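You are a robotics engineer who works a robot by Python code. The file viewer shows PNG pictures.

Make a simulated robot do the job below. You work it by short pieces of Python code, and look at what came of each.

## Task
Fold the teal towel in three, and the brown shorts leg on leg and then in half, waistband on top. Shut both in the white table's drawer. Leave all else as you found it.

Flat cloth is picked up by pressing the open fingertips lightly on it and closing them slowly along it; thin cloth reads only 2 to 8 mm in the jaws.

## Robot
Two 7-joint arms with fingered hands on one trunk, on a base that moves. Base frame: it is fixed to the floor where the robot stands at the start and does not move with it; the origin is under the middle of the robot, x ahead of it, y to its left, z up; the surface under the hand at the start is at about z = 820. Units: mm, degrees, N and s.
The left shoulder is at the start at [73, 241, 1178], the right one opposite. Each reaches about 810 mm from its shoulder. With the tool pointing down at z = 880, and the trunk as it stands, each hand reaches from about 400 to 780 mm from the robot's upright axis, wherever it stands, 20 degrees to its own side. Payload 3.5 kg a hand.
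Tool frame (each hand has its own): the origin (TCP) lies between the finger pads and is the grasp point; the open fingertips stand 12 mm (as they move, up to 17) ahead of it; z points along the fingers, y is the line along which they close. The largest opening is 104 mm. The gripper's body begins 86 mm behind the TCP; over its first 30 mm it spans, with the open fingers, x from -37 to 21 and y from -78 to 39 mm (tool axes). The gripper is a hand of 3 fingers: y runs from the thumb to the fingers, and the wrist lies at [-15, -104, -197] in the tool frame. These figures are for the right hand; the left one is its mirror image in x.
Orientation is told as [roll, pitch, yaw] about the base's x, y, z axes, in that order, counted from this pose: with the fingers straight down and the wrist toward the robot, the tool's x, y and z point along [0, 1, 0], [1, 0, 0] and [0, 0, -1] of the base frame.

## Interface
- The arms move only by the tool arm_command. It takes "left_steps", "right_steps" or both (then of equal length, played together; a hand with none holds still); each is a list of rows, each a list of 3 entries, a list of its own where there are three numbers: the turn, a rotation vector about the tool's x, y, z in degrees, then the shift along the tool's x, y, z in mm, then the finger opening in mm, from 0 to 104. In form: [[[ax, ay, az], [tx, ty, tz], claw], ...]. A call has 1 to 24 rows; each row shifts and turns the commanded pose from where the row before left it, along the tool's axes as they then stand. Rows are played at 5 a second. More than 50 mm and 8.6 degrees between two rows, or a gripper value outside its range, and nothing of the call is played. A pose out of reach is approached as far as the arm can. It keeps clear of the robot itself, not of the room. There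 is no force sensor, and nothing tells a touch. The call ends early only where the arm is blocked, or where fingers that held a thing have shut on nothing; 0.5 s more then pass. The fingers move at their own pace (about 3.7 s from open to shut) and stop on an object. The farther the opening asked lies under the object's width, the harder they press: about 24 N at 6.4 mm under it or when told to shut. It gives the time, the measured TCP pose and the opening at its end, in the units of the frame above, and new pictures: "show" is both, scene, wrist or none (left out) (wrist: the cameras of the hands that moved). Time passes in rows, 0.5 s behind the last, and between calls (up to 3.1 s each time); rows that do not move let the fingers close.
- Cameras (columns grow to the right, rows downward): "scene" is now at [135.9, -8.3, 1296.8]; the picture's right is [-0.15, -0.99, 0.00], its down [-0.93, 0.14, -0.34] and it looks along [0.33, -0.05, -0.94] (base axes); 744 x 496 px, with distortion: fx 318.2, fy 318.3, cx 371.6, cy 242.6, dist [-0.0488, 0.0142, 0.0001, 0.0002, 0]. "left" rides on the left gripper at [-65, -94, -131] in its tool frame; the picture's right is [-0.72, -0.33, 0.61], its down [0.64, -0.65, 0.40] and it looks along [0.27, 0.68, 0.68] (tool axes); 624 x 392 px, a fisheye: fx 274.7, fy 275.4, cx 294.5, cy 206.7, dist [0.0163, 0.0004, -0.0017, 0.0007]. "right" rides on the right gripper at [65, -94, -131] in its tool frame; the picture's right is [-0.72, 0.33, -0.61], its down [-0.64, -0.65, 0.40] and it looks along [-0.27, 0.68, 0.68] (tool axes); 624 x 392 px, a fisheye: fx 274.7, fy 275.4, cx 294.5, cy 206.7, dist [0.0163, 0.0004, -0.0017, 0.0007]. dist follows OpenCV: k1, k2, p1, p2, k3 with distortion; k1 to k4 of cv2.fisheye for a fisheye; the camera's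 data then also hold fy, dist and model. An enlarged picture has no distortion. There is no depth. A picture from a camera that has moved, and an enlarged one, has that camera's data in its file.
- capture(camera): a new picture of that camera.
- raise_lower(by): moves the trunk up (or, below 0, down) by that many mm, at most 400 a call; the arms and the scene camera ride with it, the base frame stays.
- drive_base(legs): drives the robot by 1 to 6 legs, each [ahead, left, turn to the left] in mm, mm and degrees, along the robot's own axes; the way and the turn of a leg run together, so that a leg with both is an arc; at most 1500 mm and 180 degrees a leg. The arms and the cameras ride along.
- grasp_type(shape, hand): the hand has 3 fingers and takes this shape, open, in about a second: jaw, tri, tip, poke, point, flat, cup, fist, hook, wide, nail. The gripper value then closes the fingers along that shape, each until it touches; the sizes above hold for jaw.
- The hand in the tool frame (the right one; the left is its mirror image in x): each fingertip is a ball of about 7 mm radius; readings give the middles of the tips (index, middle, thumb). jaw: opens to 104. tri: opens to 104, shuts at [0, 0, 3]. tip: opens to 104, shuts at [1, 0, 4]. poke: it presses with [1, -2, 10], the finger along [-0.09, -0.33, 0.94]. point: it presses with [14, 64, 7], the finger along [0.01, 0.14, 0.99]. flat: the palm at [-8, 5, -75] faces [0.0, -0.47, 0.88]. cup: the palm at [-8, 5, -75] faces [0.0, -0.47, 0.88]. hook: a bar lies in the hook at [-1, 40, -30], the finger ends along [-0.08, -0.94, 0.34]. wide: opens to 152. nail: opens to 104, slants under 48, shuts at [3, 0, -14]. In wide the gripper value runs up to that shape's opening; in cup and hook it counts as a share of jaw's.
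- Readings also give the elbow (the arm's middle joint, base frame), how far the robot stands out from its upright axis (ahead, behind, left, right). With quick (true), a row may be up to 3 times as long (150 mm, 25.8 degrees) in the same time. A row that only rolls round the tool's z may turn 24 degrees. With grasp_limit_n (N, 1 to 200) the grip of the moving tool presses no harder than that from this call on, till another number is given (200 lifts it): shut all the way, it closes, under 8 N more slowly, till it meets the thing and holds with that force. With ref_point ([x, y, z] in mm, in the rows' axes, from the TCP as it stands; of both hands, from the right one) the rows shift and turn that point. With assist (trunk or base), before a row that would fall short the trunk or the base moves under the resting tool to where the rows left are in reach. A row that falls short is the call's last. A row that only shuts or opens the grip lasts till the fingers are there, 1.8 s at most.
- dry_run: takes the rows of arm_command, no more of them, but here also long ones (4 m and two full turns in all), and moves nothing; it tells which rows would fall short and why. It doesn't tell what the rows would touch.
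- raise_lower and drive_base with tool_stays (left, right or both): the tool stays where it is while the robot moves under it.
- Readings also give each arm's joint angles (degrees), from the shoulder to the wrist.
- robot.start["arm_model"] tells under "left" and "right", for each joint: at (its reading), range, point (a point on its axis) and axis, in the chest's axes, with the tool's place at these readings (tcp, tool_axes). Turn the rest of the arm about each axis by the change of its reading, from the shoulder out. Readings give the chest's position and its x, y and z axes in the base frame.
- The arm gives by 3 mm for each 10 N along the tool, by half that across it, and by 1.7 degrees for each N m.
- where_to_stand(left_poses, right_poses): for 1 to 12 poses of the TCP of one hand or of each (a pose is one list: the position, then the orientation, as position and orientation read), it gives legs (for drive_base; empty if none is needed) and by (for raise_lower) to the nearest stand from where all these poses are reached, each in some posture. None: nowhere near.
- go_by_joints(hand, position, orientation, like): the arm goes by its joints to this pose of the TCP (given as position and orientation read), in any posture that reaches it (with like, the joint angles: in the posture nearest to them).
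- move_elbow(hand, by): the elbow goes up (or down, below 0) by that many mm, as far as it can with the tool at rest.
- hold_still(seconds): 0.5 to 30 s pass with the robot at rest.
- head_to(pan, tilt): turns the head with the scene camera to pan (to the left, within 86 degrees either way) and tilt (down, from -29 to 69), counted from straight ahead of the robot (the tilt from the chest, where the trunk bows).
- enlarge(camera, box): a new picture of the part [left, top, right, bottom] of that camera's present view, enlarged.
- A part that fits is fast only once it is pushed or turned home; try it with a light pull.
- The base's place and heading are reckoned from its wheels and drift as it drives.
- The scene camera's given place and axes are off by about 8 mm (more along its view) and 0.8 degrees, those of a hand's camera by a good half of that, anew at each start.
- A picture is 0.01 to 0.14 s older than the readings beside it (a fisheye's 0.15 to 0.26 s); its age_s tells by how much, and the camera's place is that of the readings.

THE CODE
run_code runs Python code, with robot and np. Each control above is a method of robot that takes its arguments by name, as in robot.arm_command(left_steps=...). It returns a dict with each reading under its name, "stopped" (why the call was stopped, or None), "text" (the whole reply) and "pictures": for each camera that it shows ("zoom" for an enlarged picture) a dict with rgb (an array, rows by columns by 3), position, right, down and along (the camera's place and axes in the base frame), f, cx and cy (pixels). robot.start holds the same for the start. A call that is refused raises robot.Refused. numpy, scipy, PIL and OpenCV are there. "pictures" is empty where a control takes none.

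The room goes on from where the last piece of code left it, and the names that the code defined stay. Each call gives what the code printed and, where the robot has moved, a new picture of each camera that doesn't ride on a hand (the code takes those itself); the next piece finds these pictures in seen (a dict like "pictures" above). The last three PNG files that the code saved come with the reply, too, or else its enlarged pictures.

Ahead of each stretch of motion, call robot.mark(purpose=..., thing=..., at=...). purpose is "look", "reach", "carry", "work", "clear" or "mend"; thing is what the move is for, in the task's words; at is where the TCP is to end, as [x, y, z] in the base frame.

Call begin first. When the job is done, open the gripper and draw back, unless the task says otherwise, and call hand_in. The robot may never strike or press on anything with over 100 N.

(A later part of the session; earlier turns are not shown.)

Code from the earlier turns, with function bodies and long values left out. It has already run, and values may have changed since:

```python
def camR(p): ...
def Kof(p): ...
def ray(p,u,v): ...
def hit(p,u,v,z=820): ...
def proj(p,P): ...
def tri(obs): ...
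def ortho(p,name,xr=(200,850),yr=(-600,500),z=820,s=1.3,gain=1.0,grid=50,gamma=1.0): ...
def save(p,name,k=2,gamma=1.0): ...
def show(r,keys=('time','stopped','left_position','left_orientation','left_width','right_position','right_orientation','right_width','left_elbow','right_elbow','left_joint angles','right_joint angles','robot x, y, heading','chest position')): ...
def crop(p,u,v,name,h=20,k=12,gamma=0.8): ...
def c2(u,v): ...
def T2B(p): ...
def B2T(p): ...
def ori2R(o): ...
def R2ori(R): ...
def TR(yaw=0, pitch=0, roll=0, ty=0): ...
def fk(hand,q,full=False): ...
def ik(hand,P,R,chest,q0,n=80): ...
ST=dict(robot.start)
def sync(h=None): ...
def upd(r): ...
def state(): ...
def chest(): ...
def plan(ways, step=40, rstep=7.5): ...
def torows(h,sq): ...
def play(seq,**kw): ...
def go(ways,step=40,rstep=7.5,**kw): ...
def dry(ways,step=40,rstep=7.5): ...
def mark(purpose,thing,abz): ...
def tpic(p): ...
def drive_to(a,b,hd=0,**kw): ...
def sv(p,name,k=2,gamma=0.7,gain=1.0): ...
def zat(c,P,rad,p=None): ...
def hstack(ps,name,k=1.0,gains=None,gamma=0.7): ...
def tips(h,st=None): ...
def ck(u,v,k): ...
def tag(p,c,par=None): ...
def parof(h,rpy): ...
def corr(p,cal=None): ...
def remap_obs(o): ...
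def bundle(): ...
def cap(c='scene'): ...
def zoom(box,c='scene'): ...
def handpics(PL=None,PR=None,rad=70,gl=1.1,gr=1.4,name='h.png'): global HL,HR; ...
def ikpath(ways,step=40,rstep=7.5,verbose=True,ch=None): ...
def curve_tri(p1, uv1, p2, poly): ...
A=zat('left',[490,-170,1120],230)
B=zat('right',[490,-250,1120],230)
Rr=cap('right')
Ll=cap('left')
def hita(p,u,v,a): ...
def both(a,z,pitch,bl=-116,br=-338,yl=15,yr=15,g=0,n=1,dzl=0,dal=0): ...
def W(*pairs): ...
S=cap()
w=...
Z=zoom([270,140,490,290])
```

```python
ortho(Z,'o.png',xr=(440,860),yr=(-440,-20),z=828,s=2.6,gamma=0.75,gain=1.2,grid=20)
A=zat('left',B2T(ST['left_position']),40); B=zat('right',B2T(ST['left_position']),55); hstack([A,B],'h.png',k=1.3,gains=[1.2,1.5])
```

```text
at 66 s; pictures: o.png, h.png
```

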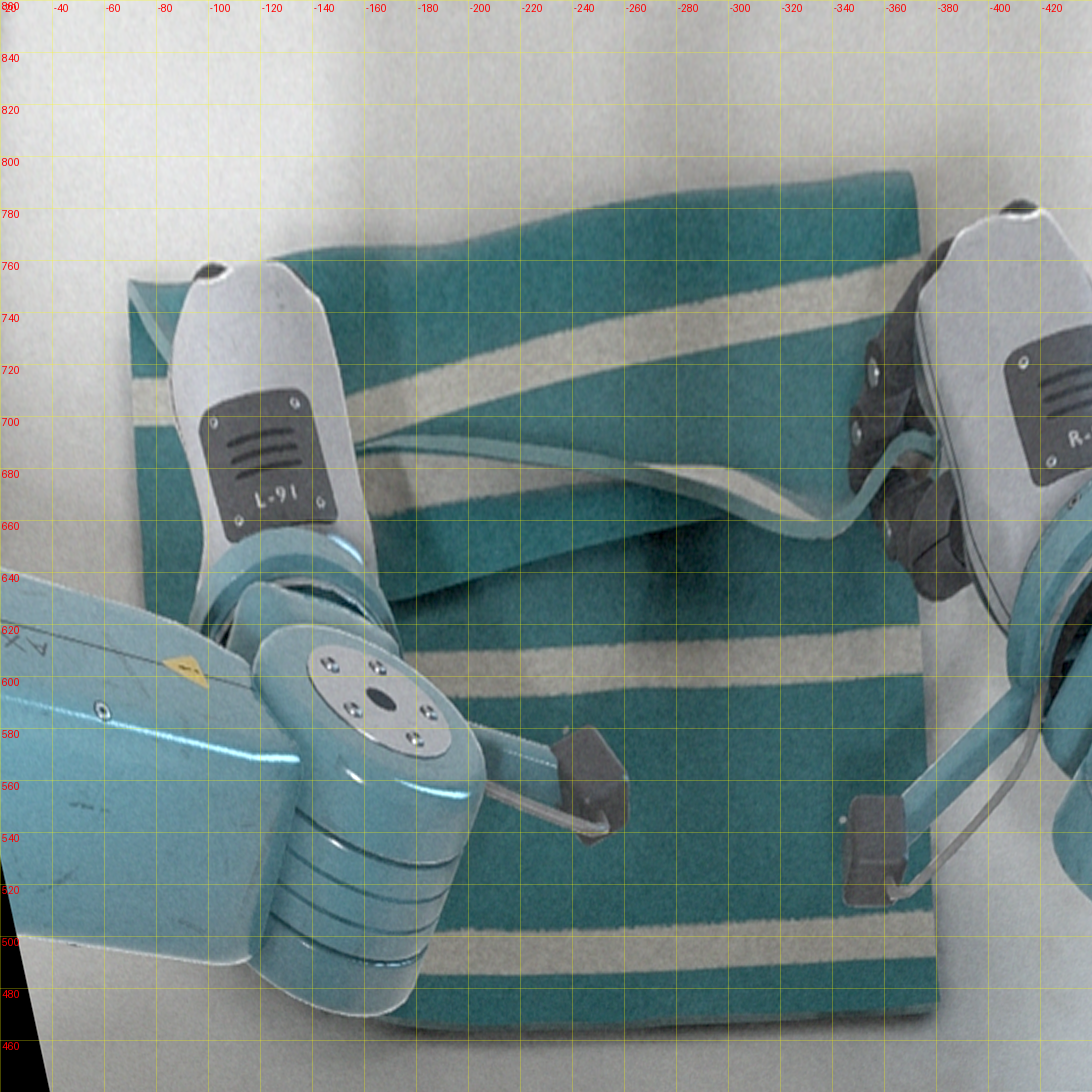

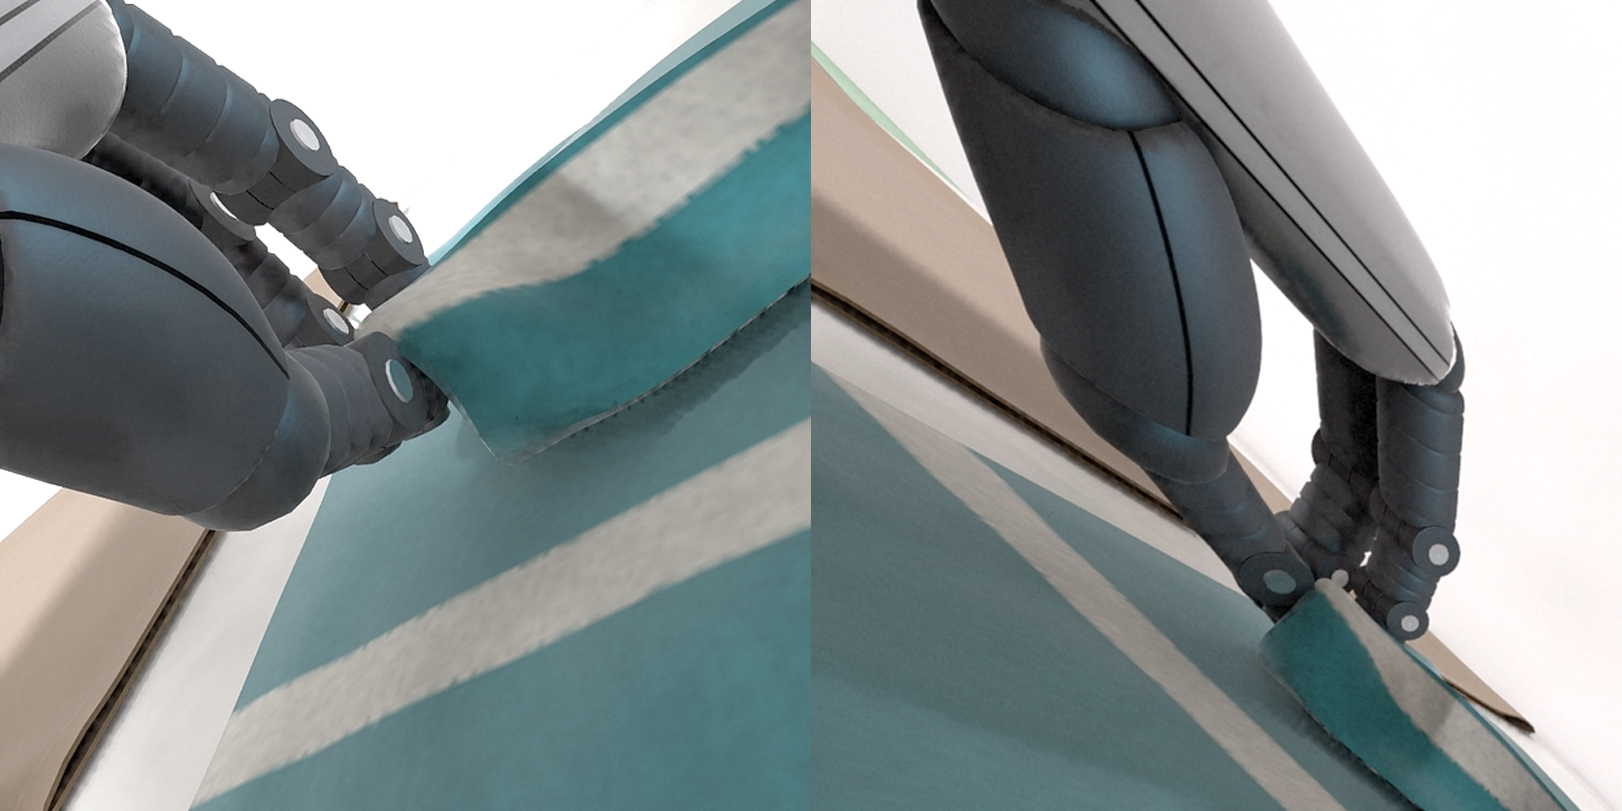

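```python
mark('work','teal towel',[678,-130,858])
w={'left':[([665,-131,885],None,0,2),([690,-129,885],None,0,2),([680,-130,860],None,0,2)]}
r=go(w); state()
Z=zoom([270,140,490,290]); ortho(Z,'o.png',xr=(440,860),yr=(-440,-20),z=828,s=2.6,gamma=0.75,gain=1.2,grid=20)
A=zat('left',B2T(ST['left_position']),60); B=zat('right',B2T(ST['left_position']),75); hstack([A,B],'h.png',k=1.3,gains=[1.2,1.5])
```

```text
t 67.6 stopped None
left abz [ 680.6 -130.3  860.3] rpy [  0.3 -34.9  14.8] w 1.4 | cmd [ 680. -130.  860.] 0.0 | q [86.7, 8.2, -116.5, 68.4, 9.1, -71.0, 116.5] elb [ 351.1   34.1 1103. ]
right abz [ 652.1 -358.   845.8] rpy [ -0.3 -34.8  15.4] w 1.7 | cmd [ 652. -357.  846.] 0.0 | q [52.2, 32.2, -63.6, 84.7, -11.6, -32.0, 70.2] elb [ 254.3 -604.   992. ]
base [ -12.7 -221.1] 0.3000000000000007 chest [  38.7 -225.2 1180.9] [0.9244, -0.3513, -0.1483] trunk [-275.0, 480.0]
at 68 s; pictures: scene, o.png, h.png
```

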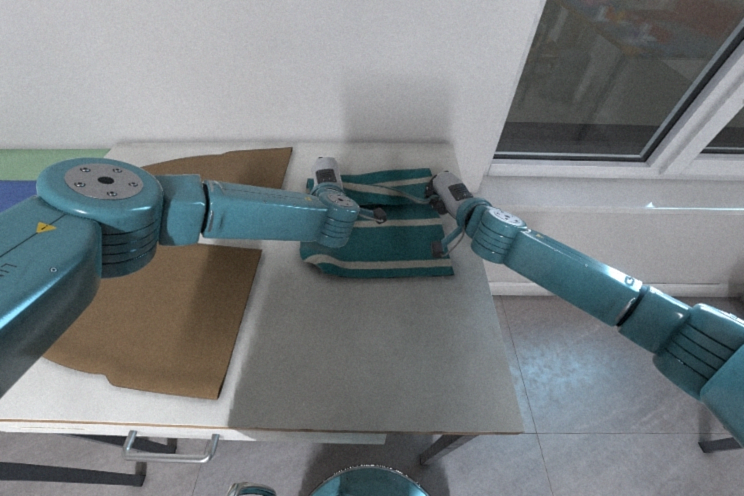

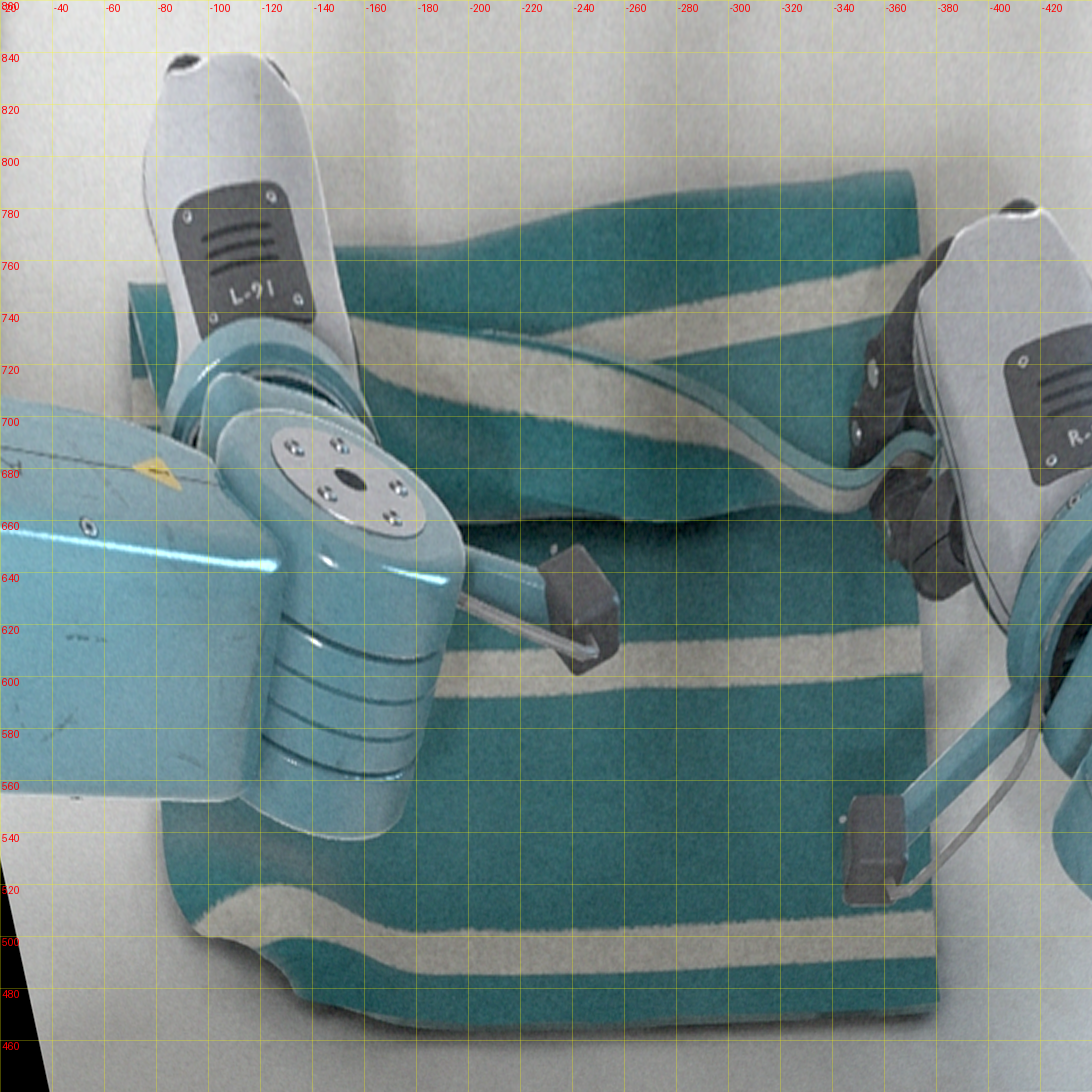

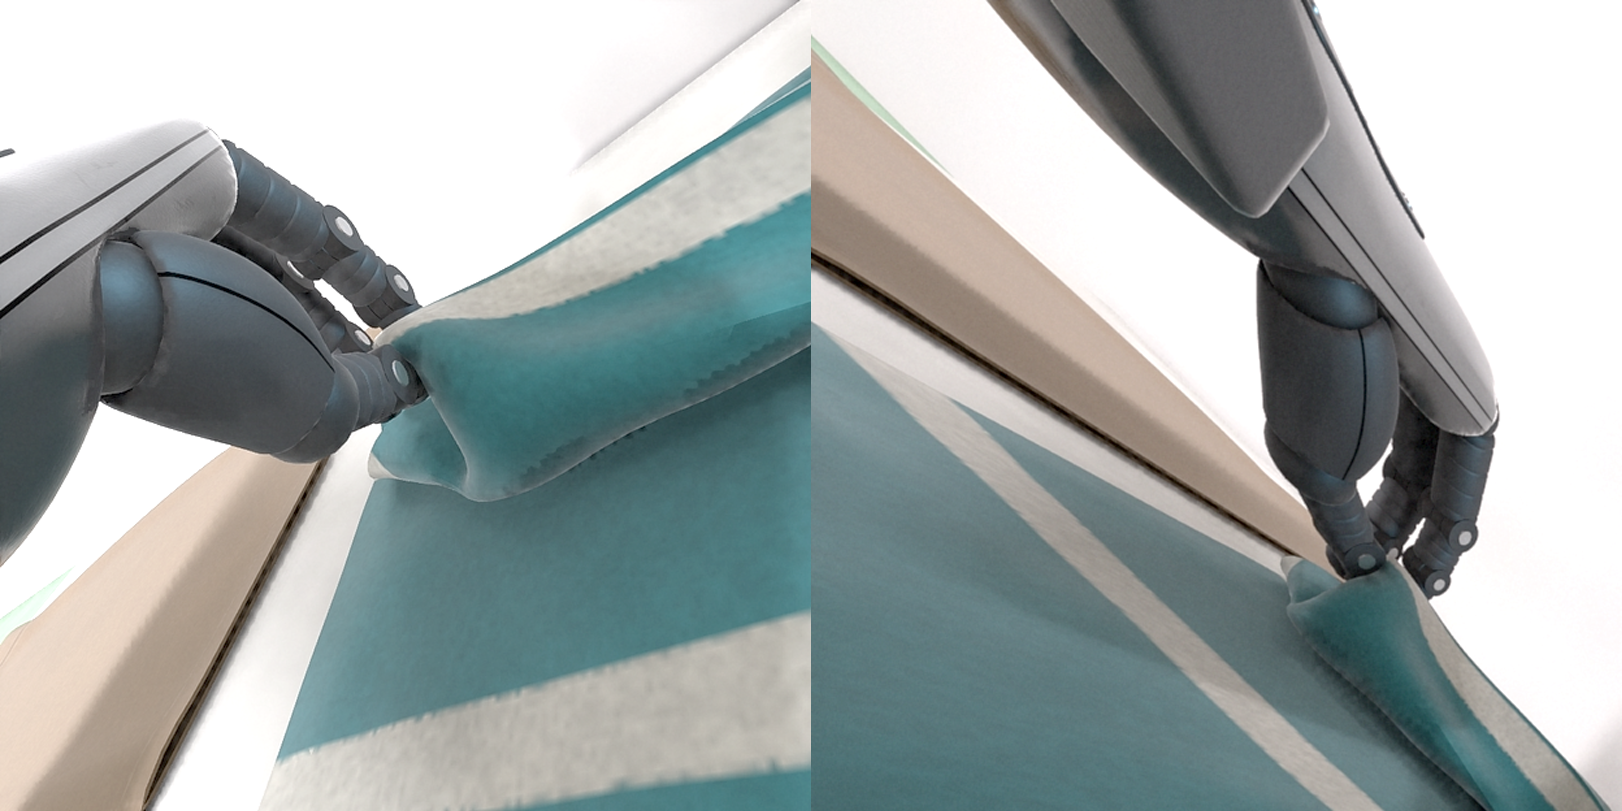

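```python
for a,p,yl in [(790,-45,0),(800,-55,0),(810,-55,-10),(820,-60,-10)]:
    w={'left':[([720,-126,950],TR(5,-40),0,3),([a,-120,925],TR(yl,p),0,3)],'right':[([710,-350,945],TR(15,-40),0,3),([a-10,-343,950],TR(15,p),0,3)]}
    print(a,p); ikpath(w); dry(w)
for a in (830,880):
    r=robot.where_to_stand(left_poses=[list(T2B([a,-120,925]))+list(R2ori(TR(0,-45)))],right_poses=[list(T2B([a,-343,950]))+list(R2ori(TR(15,-45)))]); print(r['text'][:300])
```

```text
790 -45
left worst 0.3 q [  87.5    4.7 -116.9   40.2   -8.1  -37.5  123.3] elbow [ 352.3   15.7 1107.2]
right worst 0.2 q [ 68.6  16.5 -59.3  52.4 -11.7 -15.1  67.8] elbow [ 323.4 -526.6 1042.8]
6 rows: every row is in reach
left fingertips at the last pose, as now bent (base frame): [[704.0, -407.0, 931.0], [699.0, -385.0, 925.0], [695.0, -395.0, 925.0]]
right fingertips at the last pose, as now bent (base frame): [[614.0, -595.0, 952.0], [611.0, -613.0, 953.0], [604.0, -601.0, 948.0]]
800 -55
left worst 0.2 q [  80.6   -2.7 -119.6   22.7  -26.7  -38.   142.4] elbow [ 339.   -22.8 1072.1]
right worst 0.2 q [ 57.8   1.8 -19.1  43.5 -54.4   3.3  69.9] elbow [ 305.5 -464.8 1001.5]
6 rows: every row is in reach
left fingertips at the last pose, as now bent (base frame): [[713.0, -410.0, 933.0], [708.0, -389.0, 925.0], [705.0, -398.0, 925.0]]
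right fingertips at the last pose, as now bent (base frame): [[623.0, -598.0, 953.0], [620.0, -616.0, 954.0], [613.0, -604.0, 948.0]]
810 -55
left worst 8.2 q [ 77.   -1.3 -97.8  14.5 -72.3 -25.4 165. ] elbow [ 333.3  -34.3 1062.3]
right worst 0.3 q [ 60.8  -2.2  -9.6  36.  -55.4   8.4  61.7] elbow [ 314.7 -448.5 1016. ]
6 rows: left hand would fall short: row 6 (row 6: the arm is stretched; short by 5.0 mm and 1.0 degrees; the last pose is in reach with the trunk moved by -100.0 mm; with assist the robot looks for a place from which the rows are in reach)
left fingertips at the last pose, as now bent (base frame): [[720.0, -415.0, 933.0], [719.0, -393.0, 925.0], [714.0, -402.0, 925.0]]
right fingertips at the last pose, as now bent (base frame): [[632.0, -602.0, 953.0], [629.0, -620.0, 954.0], [623.0, -608.0, 948.0]]
820 -60
left worst 33.9 q [ 76.   -3.8 -86.3   8.6 -92.5 -29.1 170. ] elbow [ 336.3   -0.4 1060. ]
right worst 1.4 q [ 71.4  -6.9  22.9  11.3 -52.5  26.4  27. ] elbow [ 338.8 -439.4 1064.2]
7 rows: left hand would fall short: row 7 (row 7: the arm is stretched; short by 17.0 mm and 4.0 degrees; the last pose is in reach with the trunk moved by -100.0 mm; with assist the robot looks for a place from which the rows are in reach)
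left fingertips at the last pose, as now bent (base frame): [[729.0, -418.0, 934.0], [729.0, -397.0, 925.0], [724.0, -405.0, 925.0]]
right fingertips at the last pose, as now bent (base frame): [[641.0, -605.0, 954.0], [638.0, -623.0, 954.0], [632.0, -612.0, 948.0]]
legs: []
by: -200.0
legs: [[375.0, -450.0, 0.0], [0.0, 0.0, 15.0]]
by: -200.0
at 68 s; pictures: scene
```

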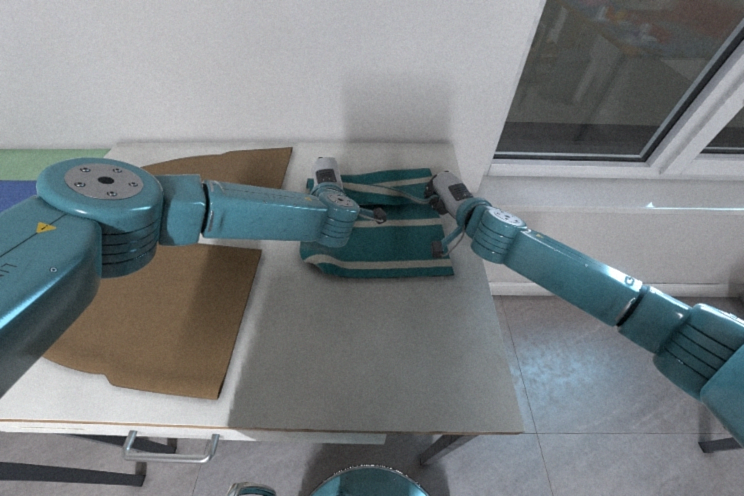

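```python
mark('mend','teal towel',[797,-118,925])
w={'left':[([715,-126,945],TR(8,-40),0,3),([765,-121,980],TR(3,-45),0,3),([797,-118,965],TR(0,-50),0,2),([797,-118,925],TR(0,-50),0,3)],
   'right':[([710,-350,940],TR(15,-40),0,3),([760,-344,972],TR(15,-45),0,3),([792,-341,962],TR(15,-50),0,2),([795,-341,940],TR(15,-50),0,3)]}
ikpath(w); dry(w)
r=go(w); state()
Z=zoom([270,110,490,290]); ortho(Z,'o.png',xr=(440,900),yr=(-440,-20),z=824,s=2.4,gamma=0.75,gain=1.2,grid=20)
handpics([780,-110,860],[780,-340,860],rad=110)
```

```text
left worst 0.1 q [  84.2    1.9 -117.2   32.8  -18.2  -37.6  132.3] elbow [ 347.4    0.8 1090.6]
right worst 0.2 q [ 63.1   5.9 -35.4  40.  -36.7  -2.3  68.2] elbow [ 318.6 -479.4 1022. ]
11 rows: every row is in reach
left fingertips at the last pose, as now bent (base frame): [[711.0, -407.0, 932.0], [706.0, -386.0, 925.0], [703.0, -395.0, 925.0]]
right fingertips at the last pose, as now bent (base frame): [[628.0, -598.0, 942.0], [626.0, -616.0, 943.0], [619.0, -604.0, 938.0]]
t 70.5 stopped None
left abz [ 797.8 -117.9  925.4] rpy [  0.  -49.9  -0.2] w 1.4 | cmd [ 797. -118.  925.] 0.0 | q [84.0, 1.8, -116.4, 32.2, -18.9, -36.8, 132.2] elb [ 346.9    0.3 1090. ]
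right abz [ 795.5 -342.3  939.3] rpy [  0.1 -49.9  15.1] w 1.7 | cmd [ 795. -341.  940.] 0.0 | q [63.1, 5.6, -34.5, 39.2, -33.5, -1.5, 64.2] elb [ 318.7 -478.6 1023. ]
base [ -12.7 -221.1] 0.3000000000000007 chest [  38.5 -225.1 1181. ] [0.9244, -0.3513, -0.1482] trunk [-275.0, 480.0]
at 71 s; pictures: scene, o.png, h.png
```

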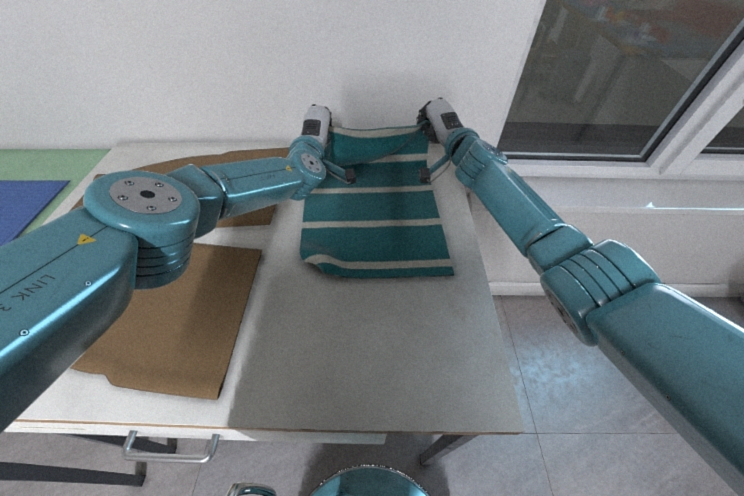

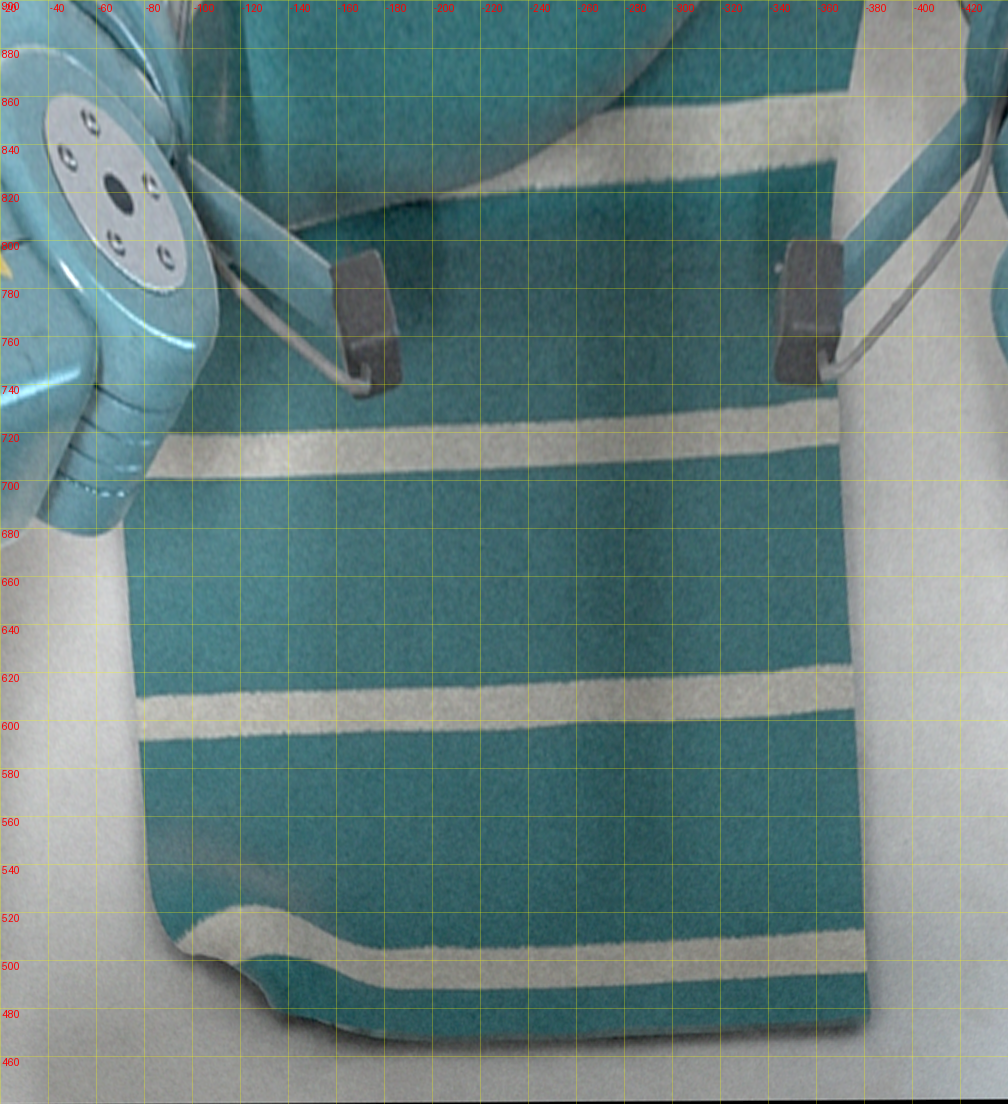

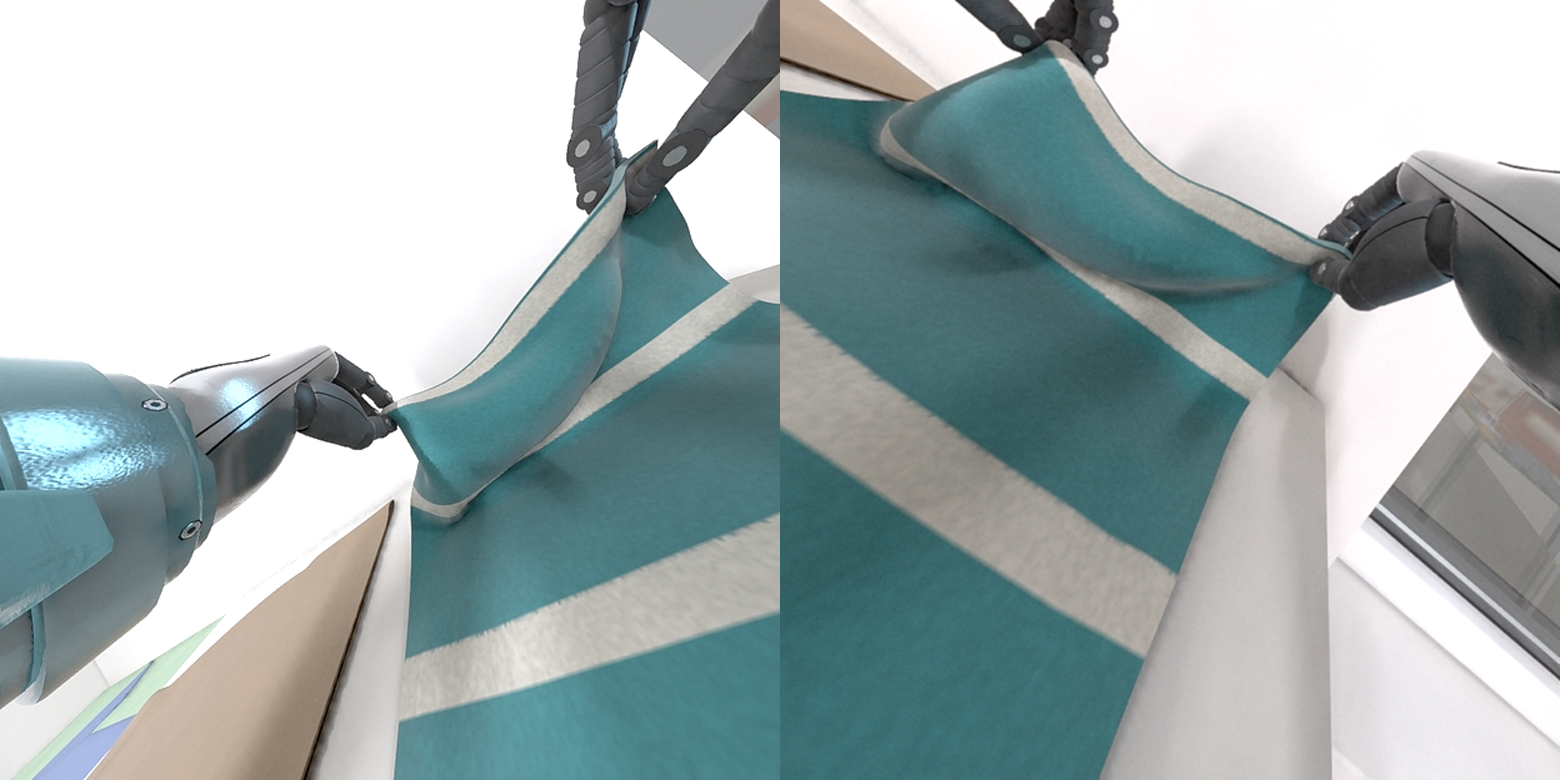

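```python
mark('work','teal towel',[652,-357,846])
w={'left':[([765,-120,952],TR(2,-47),0,2),([720,-125,940],TR(5,-42),0,2),([678,-130,898],TR(8,-38),0,3),([645,-132,852],TR(10,-35),0,3)],
   'right':[([770,-344,956],TR(15,-47),0,2),([725,-349,938],TR(15,-42),0,2),([682,-354,892],TR(15,-38),0,3),([652,-357,846],TR(15,-35),0,3)]}
r=go(w); state()
Z=zoom([270,140,490,290]); ortho(Z,'o.png',xr=(440,860),yr=(-440,-20),z=828,s=2.6,gamma=0.75,gain=1.2,grid=20)
handpics([690,-130,830],[690,-340,830],rad=110)
```

```text
t 73.2 stopped None
left abz [ 646.  -132.   852.8] rpy [ -0.  -35.2   9.8] w 1.0 | cmd [ 645. -132.  852.] 0.0 | q [86.4, 14.0, -117.2, 80.9, 3.1, -74.0, 118.3] elb [ 346.9   64.6 1101. ]
right abz [ 652.9 -358.6  845.3] rpy [ -0.1 -34.9  14.9] w 1.7 | cmd [ 652. -357.  846.] 0.0 | q [53.2, 32.5, -65.2, 84.6, -12.4, -32.6, 72.5] elb [ 256.9 -605.1  995. ]
base [ -12.7 -221.1] 0.3000000000000007 chest [  38.9 -225.3 1180.2] [0.9243, -0.3513, -0.149] trunk [-275.0, 480.0]
at 74 s; pictures: scene, o.png, h.png
```

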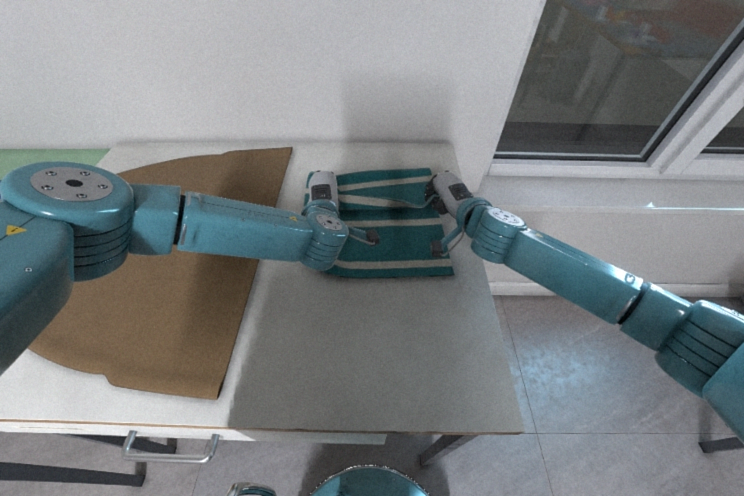

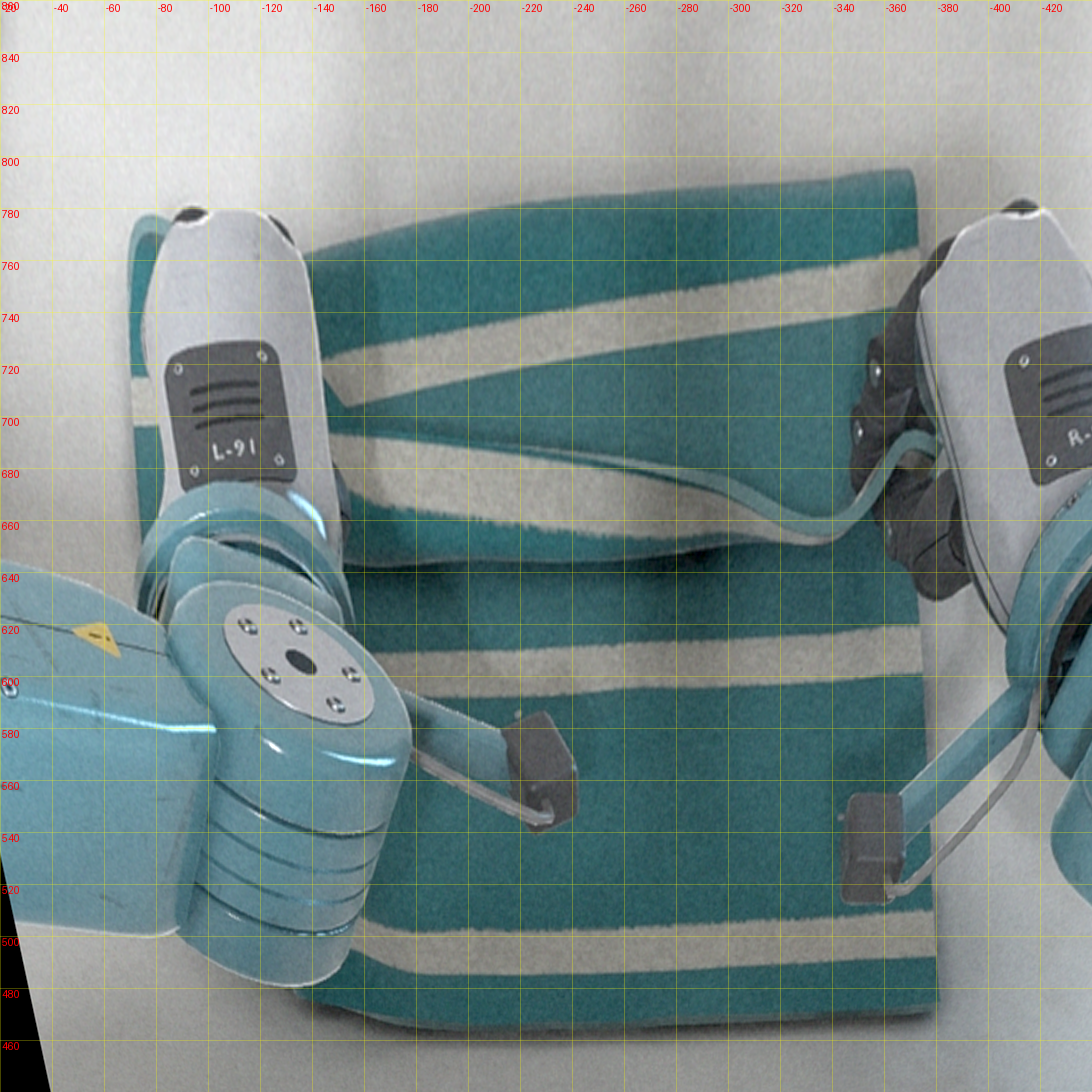

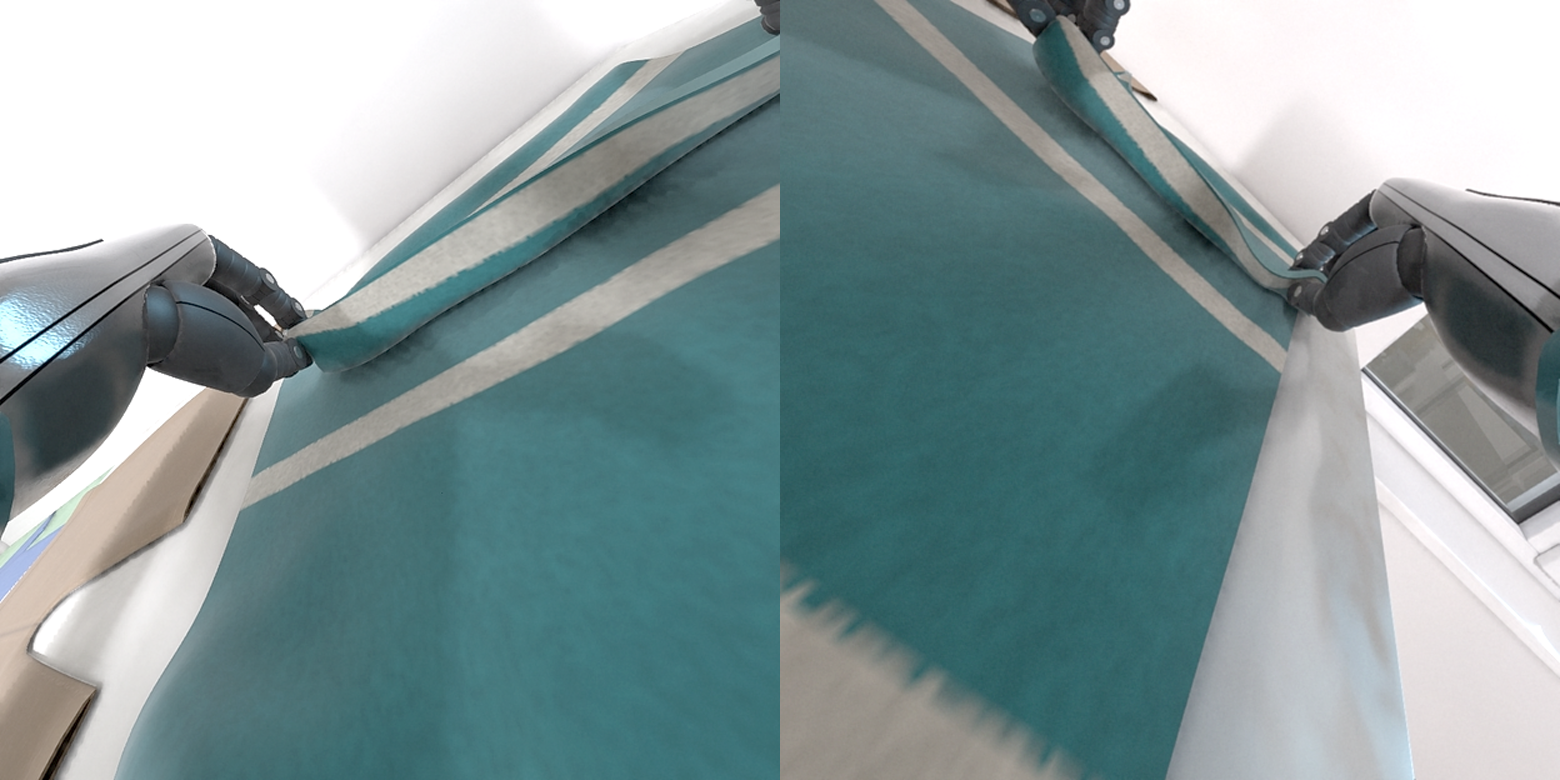

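```python
mark('clear','teal towel',[520,-400,920])
w={'left':[([644,-131,851],None,28,4),([612,-118,868],None,34,3),([520,-45,920],TR(0,-5),40,5)],
   'right':[([651,-357,846],None,26,4),([620,-368,866],None,32,3),([520,-400,920],TR(5,-5),40,5)]}
r=go(w); state()
Z=zoom([270,140,490,290]); ortho(Z,'o.png',xr=(440,860),yr=(-440,-20),z=828,s=2.6,gamma=0.75,gain=1.2,grid=20)
handpics([620,-110,830],[620,-340,830],rad=150)
```

```text
t 78.2 stopped None
left abz [521.1 -44.8 920. ] rpy [ 0.1 -5.1  0.1] w 38.8 | cmd [520. -45. 920.] 40.0 | q [107.9, 44.5, -115.5, 117.2, 41.8, -63.3, 90.4] elb [ 289.5  208.6 1203. ]
right abz [ 520.2 -402.4  919.4] rpy [ 0.  -4.9  5.1] w 39.8 | cmd [ 520. -400.  920.] 40.0 | q [68.2, 46.9, -67.2, 117.4, 35.4, -77.6, 61.2] elb [ 260.3 -667.  1073. ]
base [ -12.7 -221.1] 0.3000000000000007 chest [  39.  -225.4 1180.4] [0.9243, -0.3513, -0.1489] trunk [-275.0, 480.0]
at 78 s; pictures: scene, o.png, h.png
```

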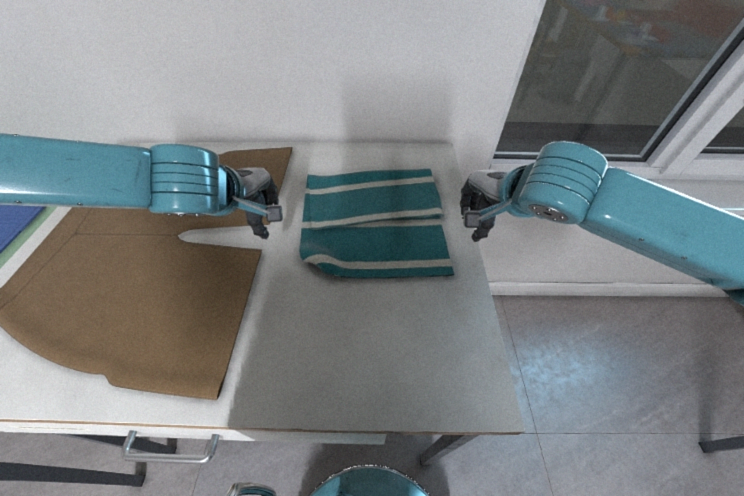

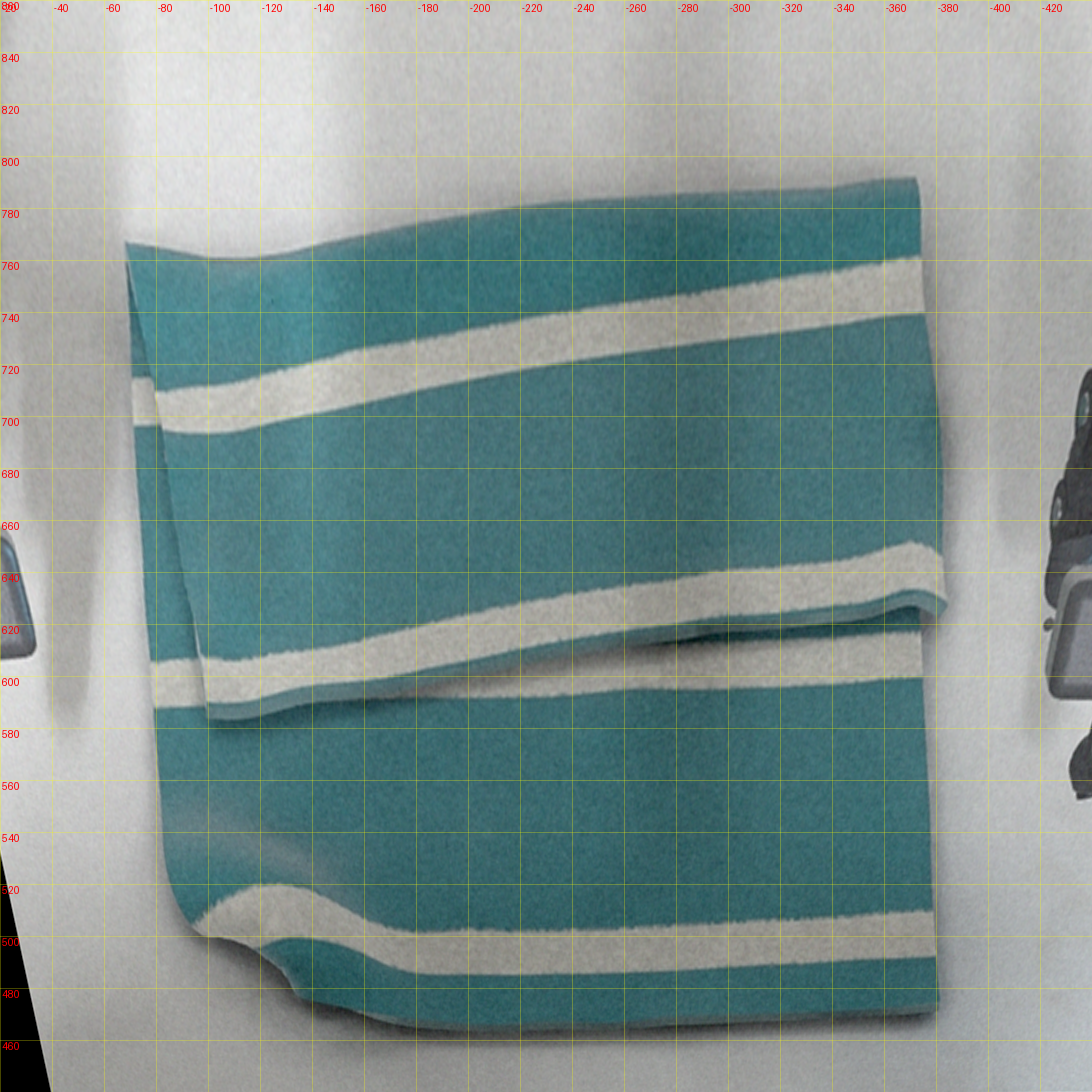

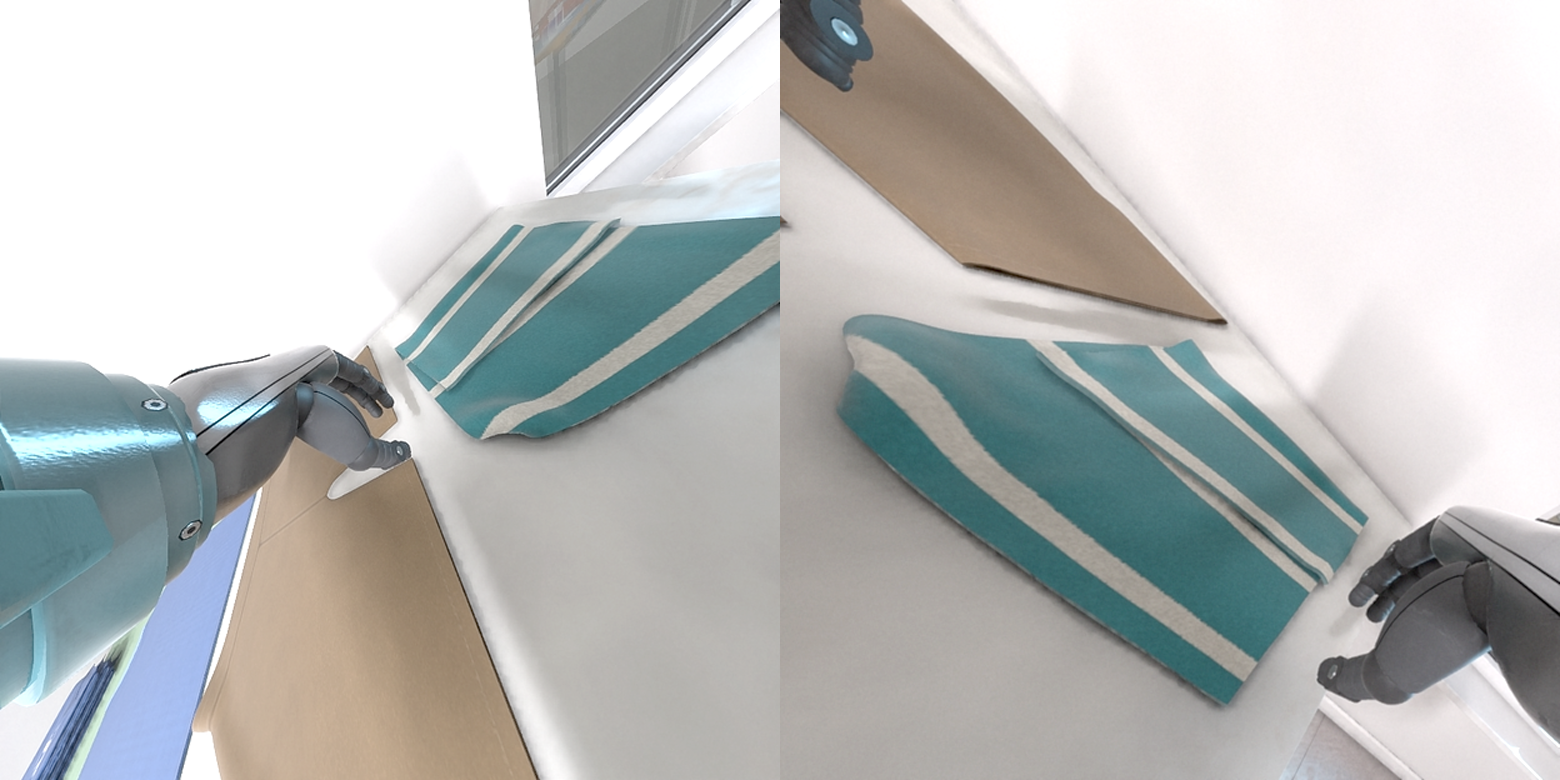

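```python
w={'left':[([497,-140,868],TR(3,-1.2),37,4),([496,-150,845],None,37,2),([496,-150,832],None,37,2)],
   'right':[([503,-358,868],TR(3,-1.2),37,4),([502,-354,845],None,37,2),([502,-354,832],None,37,2)]}
ikpath(w)
mark('reach','teal towel',[502,-354,832])
r=go(w); state(); print(ST['left_fingertips'],ST['right_fingertips'])
handpics(rad=60)
```

```text
left worst 0.2 q [  94.9   22.7 -115.2  106.4   37.6  -70.9  105.5] elbow [ 344.6  108.7 1147.1]
right worst 0.2 q [ 61.2  37.1 -73.8 110.5  24.8 -77.5  68.7] elbow [ 269.3 -625.1 1027.8]
t 80.3 stopped None
left abz [ 497.4 -149.9  834. ] rpy [ 0.2 -1.7  2.7] w 37.1 | cmd [ 496. -150.  832.] 37.0 | q [94.8, 22.7, -115.0, 106.2, 37.2, -71.1, 105.1] elb [ 344.   108.5 1147. ]
right abz [ 503.  -354.7  834. ] rpy [ 0.2 -1.5  3.2] w 38.1 | cmd [ 502. -354.  832.] 37.0 | q [60.4, 37.2, -72.6, 110.5, 24.6, -77.1, 67.7] elb [ 267.  -625.9 1026. ]
base [ -12.7 -221.1] 0.3000000000000007 chest [  37.9 -225.1 1181. ] [0.9245, -0.3514, -0.1476] trunk [-275.0, 480.0]
[[-5.8, 25.3, 4.3], [10.8, 25.3, 4.3], [0.1, -26.8, 3.1]] [[6.2, 25.2, 4.4], [-10.9, 26.0, 4.6], [-0.1, -27.1, 3.0]]
at 80 s; pictures: scene, h.png
```

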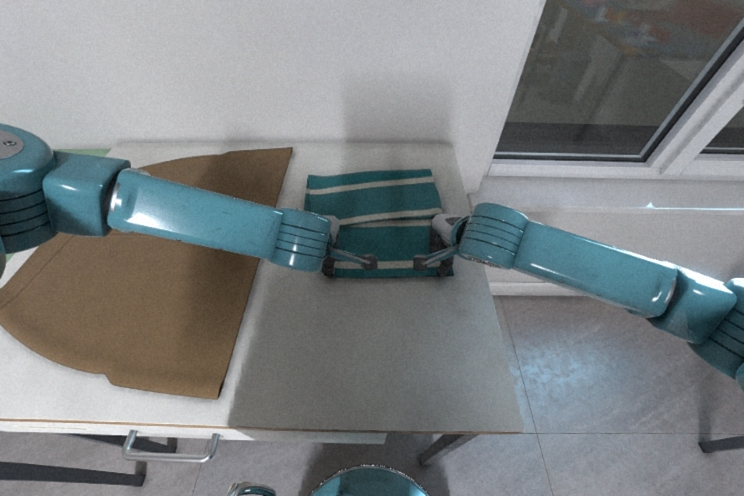

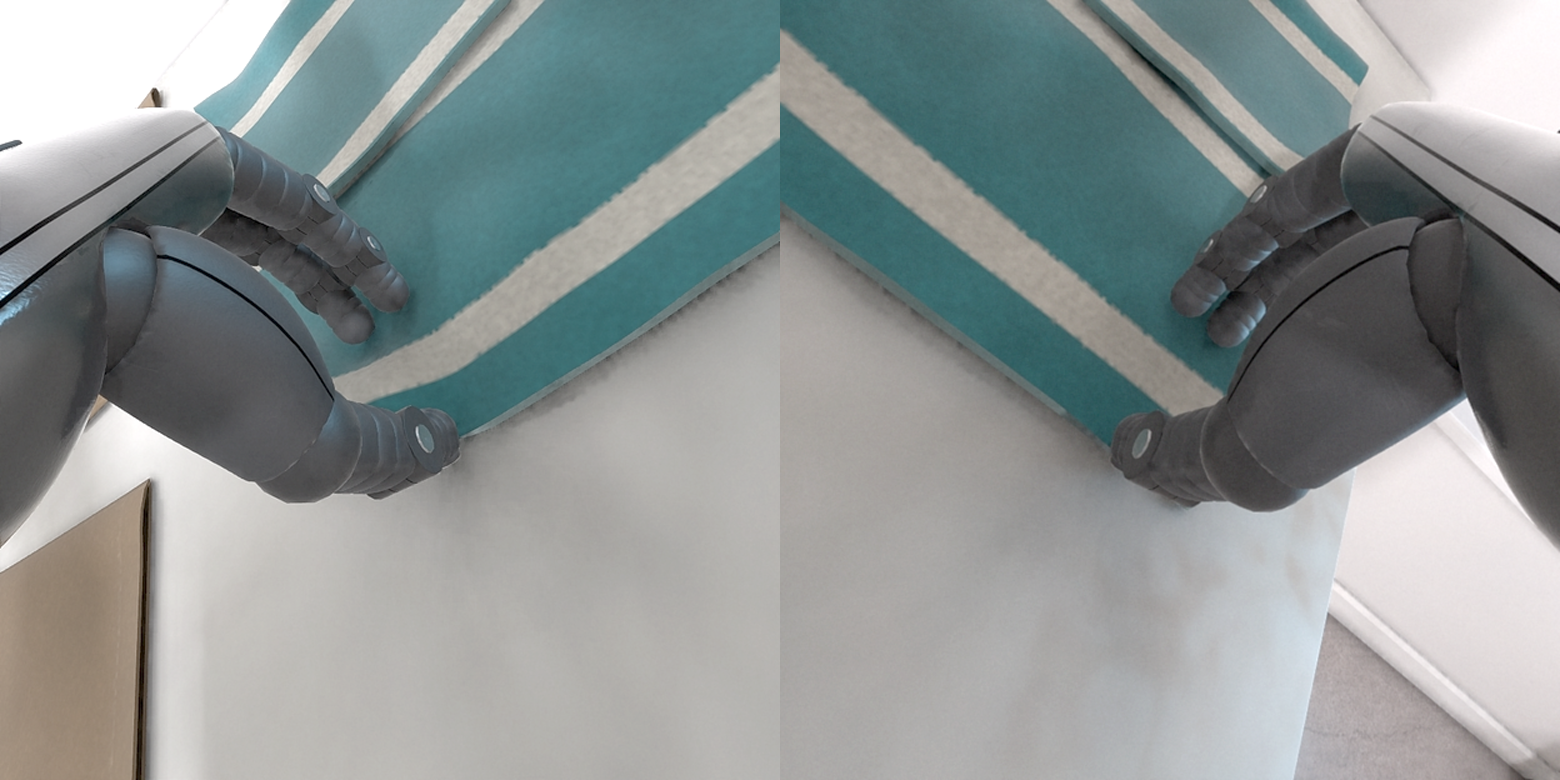

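```python
w={'left':[([509,-149.4,831.5],None,0,10),(None,None,0,3)],'right':[([515,-353.4,831.5],None,0,10),(None,None,0,3)]}
r=go(w); state(); print(ST['left_fingertips'],ST['right_fingertips'])
handpics(rad=50)
```

```text
t 83.2 stopped None
left abz [ 510.  -148.8  833.7] rpy [ 0.2 -1.6  2.7] w 7.8 | cmd [ 509.  -149.4  831.5] 0.0 | q [94.7, 22.4, -114.5, 103.5, 38.1, -69.3, 103.0] elb [ 344.3  107.5 1147.1]
right abz [ 515.8 -354.9  833.3] rpy [ 0.2 -1.3  3.1] w 6.5 | cmd [ 515.  -353.4  831.5] 0.0 | q [61.2, 36.2, -72.1, 107.3, 25.7, -75.8, 66.2] elb [ 271.6 -620.9 1027. ]
base [ -12.7 -221.1] 0.3000000000000007 chest [  38.  -225.  1180.8] [0.9245, -0.3514, -0.1478] trunk [-275.0, 480.0]
[[-7.9, 9.8, 2.6], [11.5, 8.9, 3.1], [-2.9, -5.9, 0.9]] [[10.7, 8.5, 3.4], [-11.1, 8.8, 3.1], [1.5, -6.4, 0.9]]
at 83 s; pictures: scene, h.png
```

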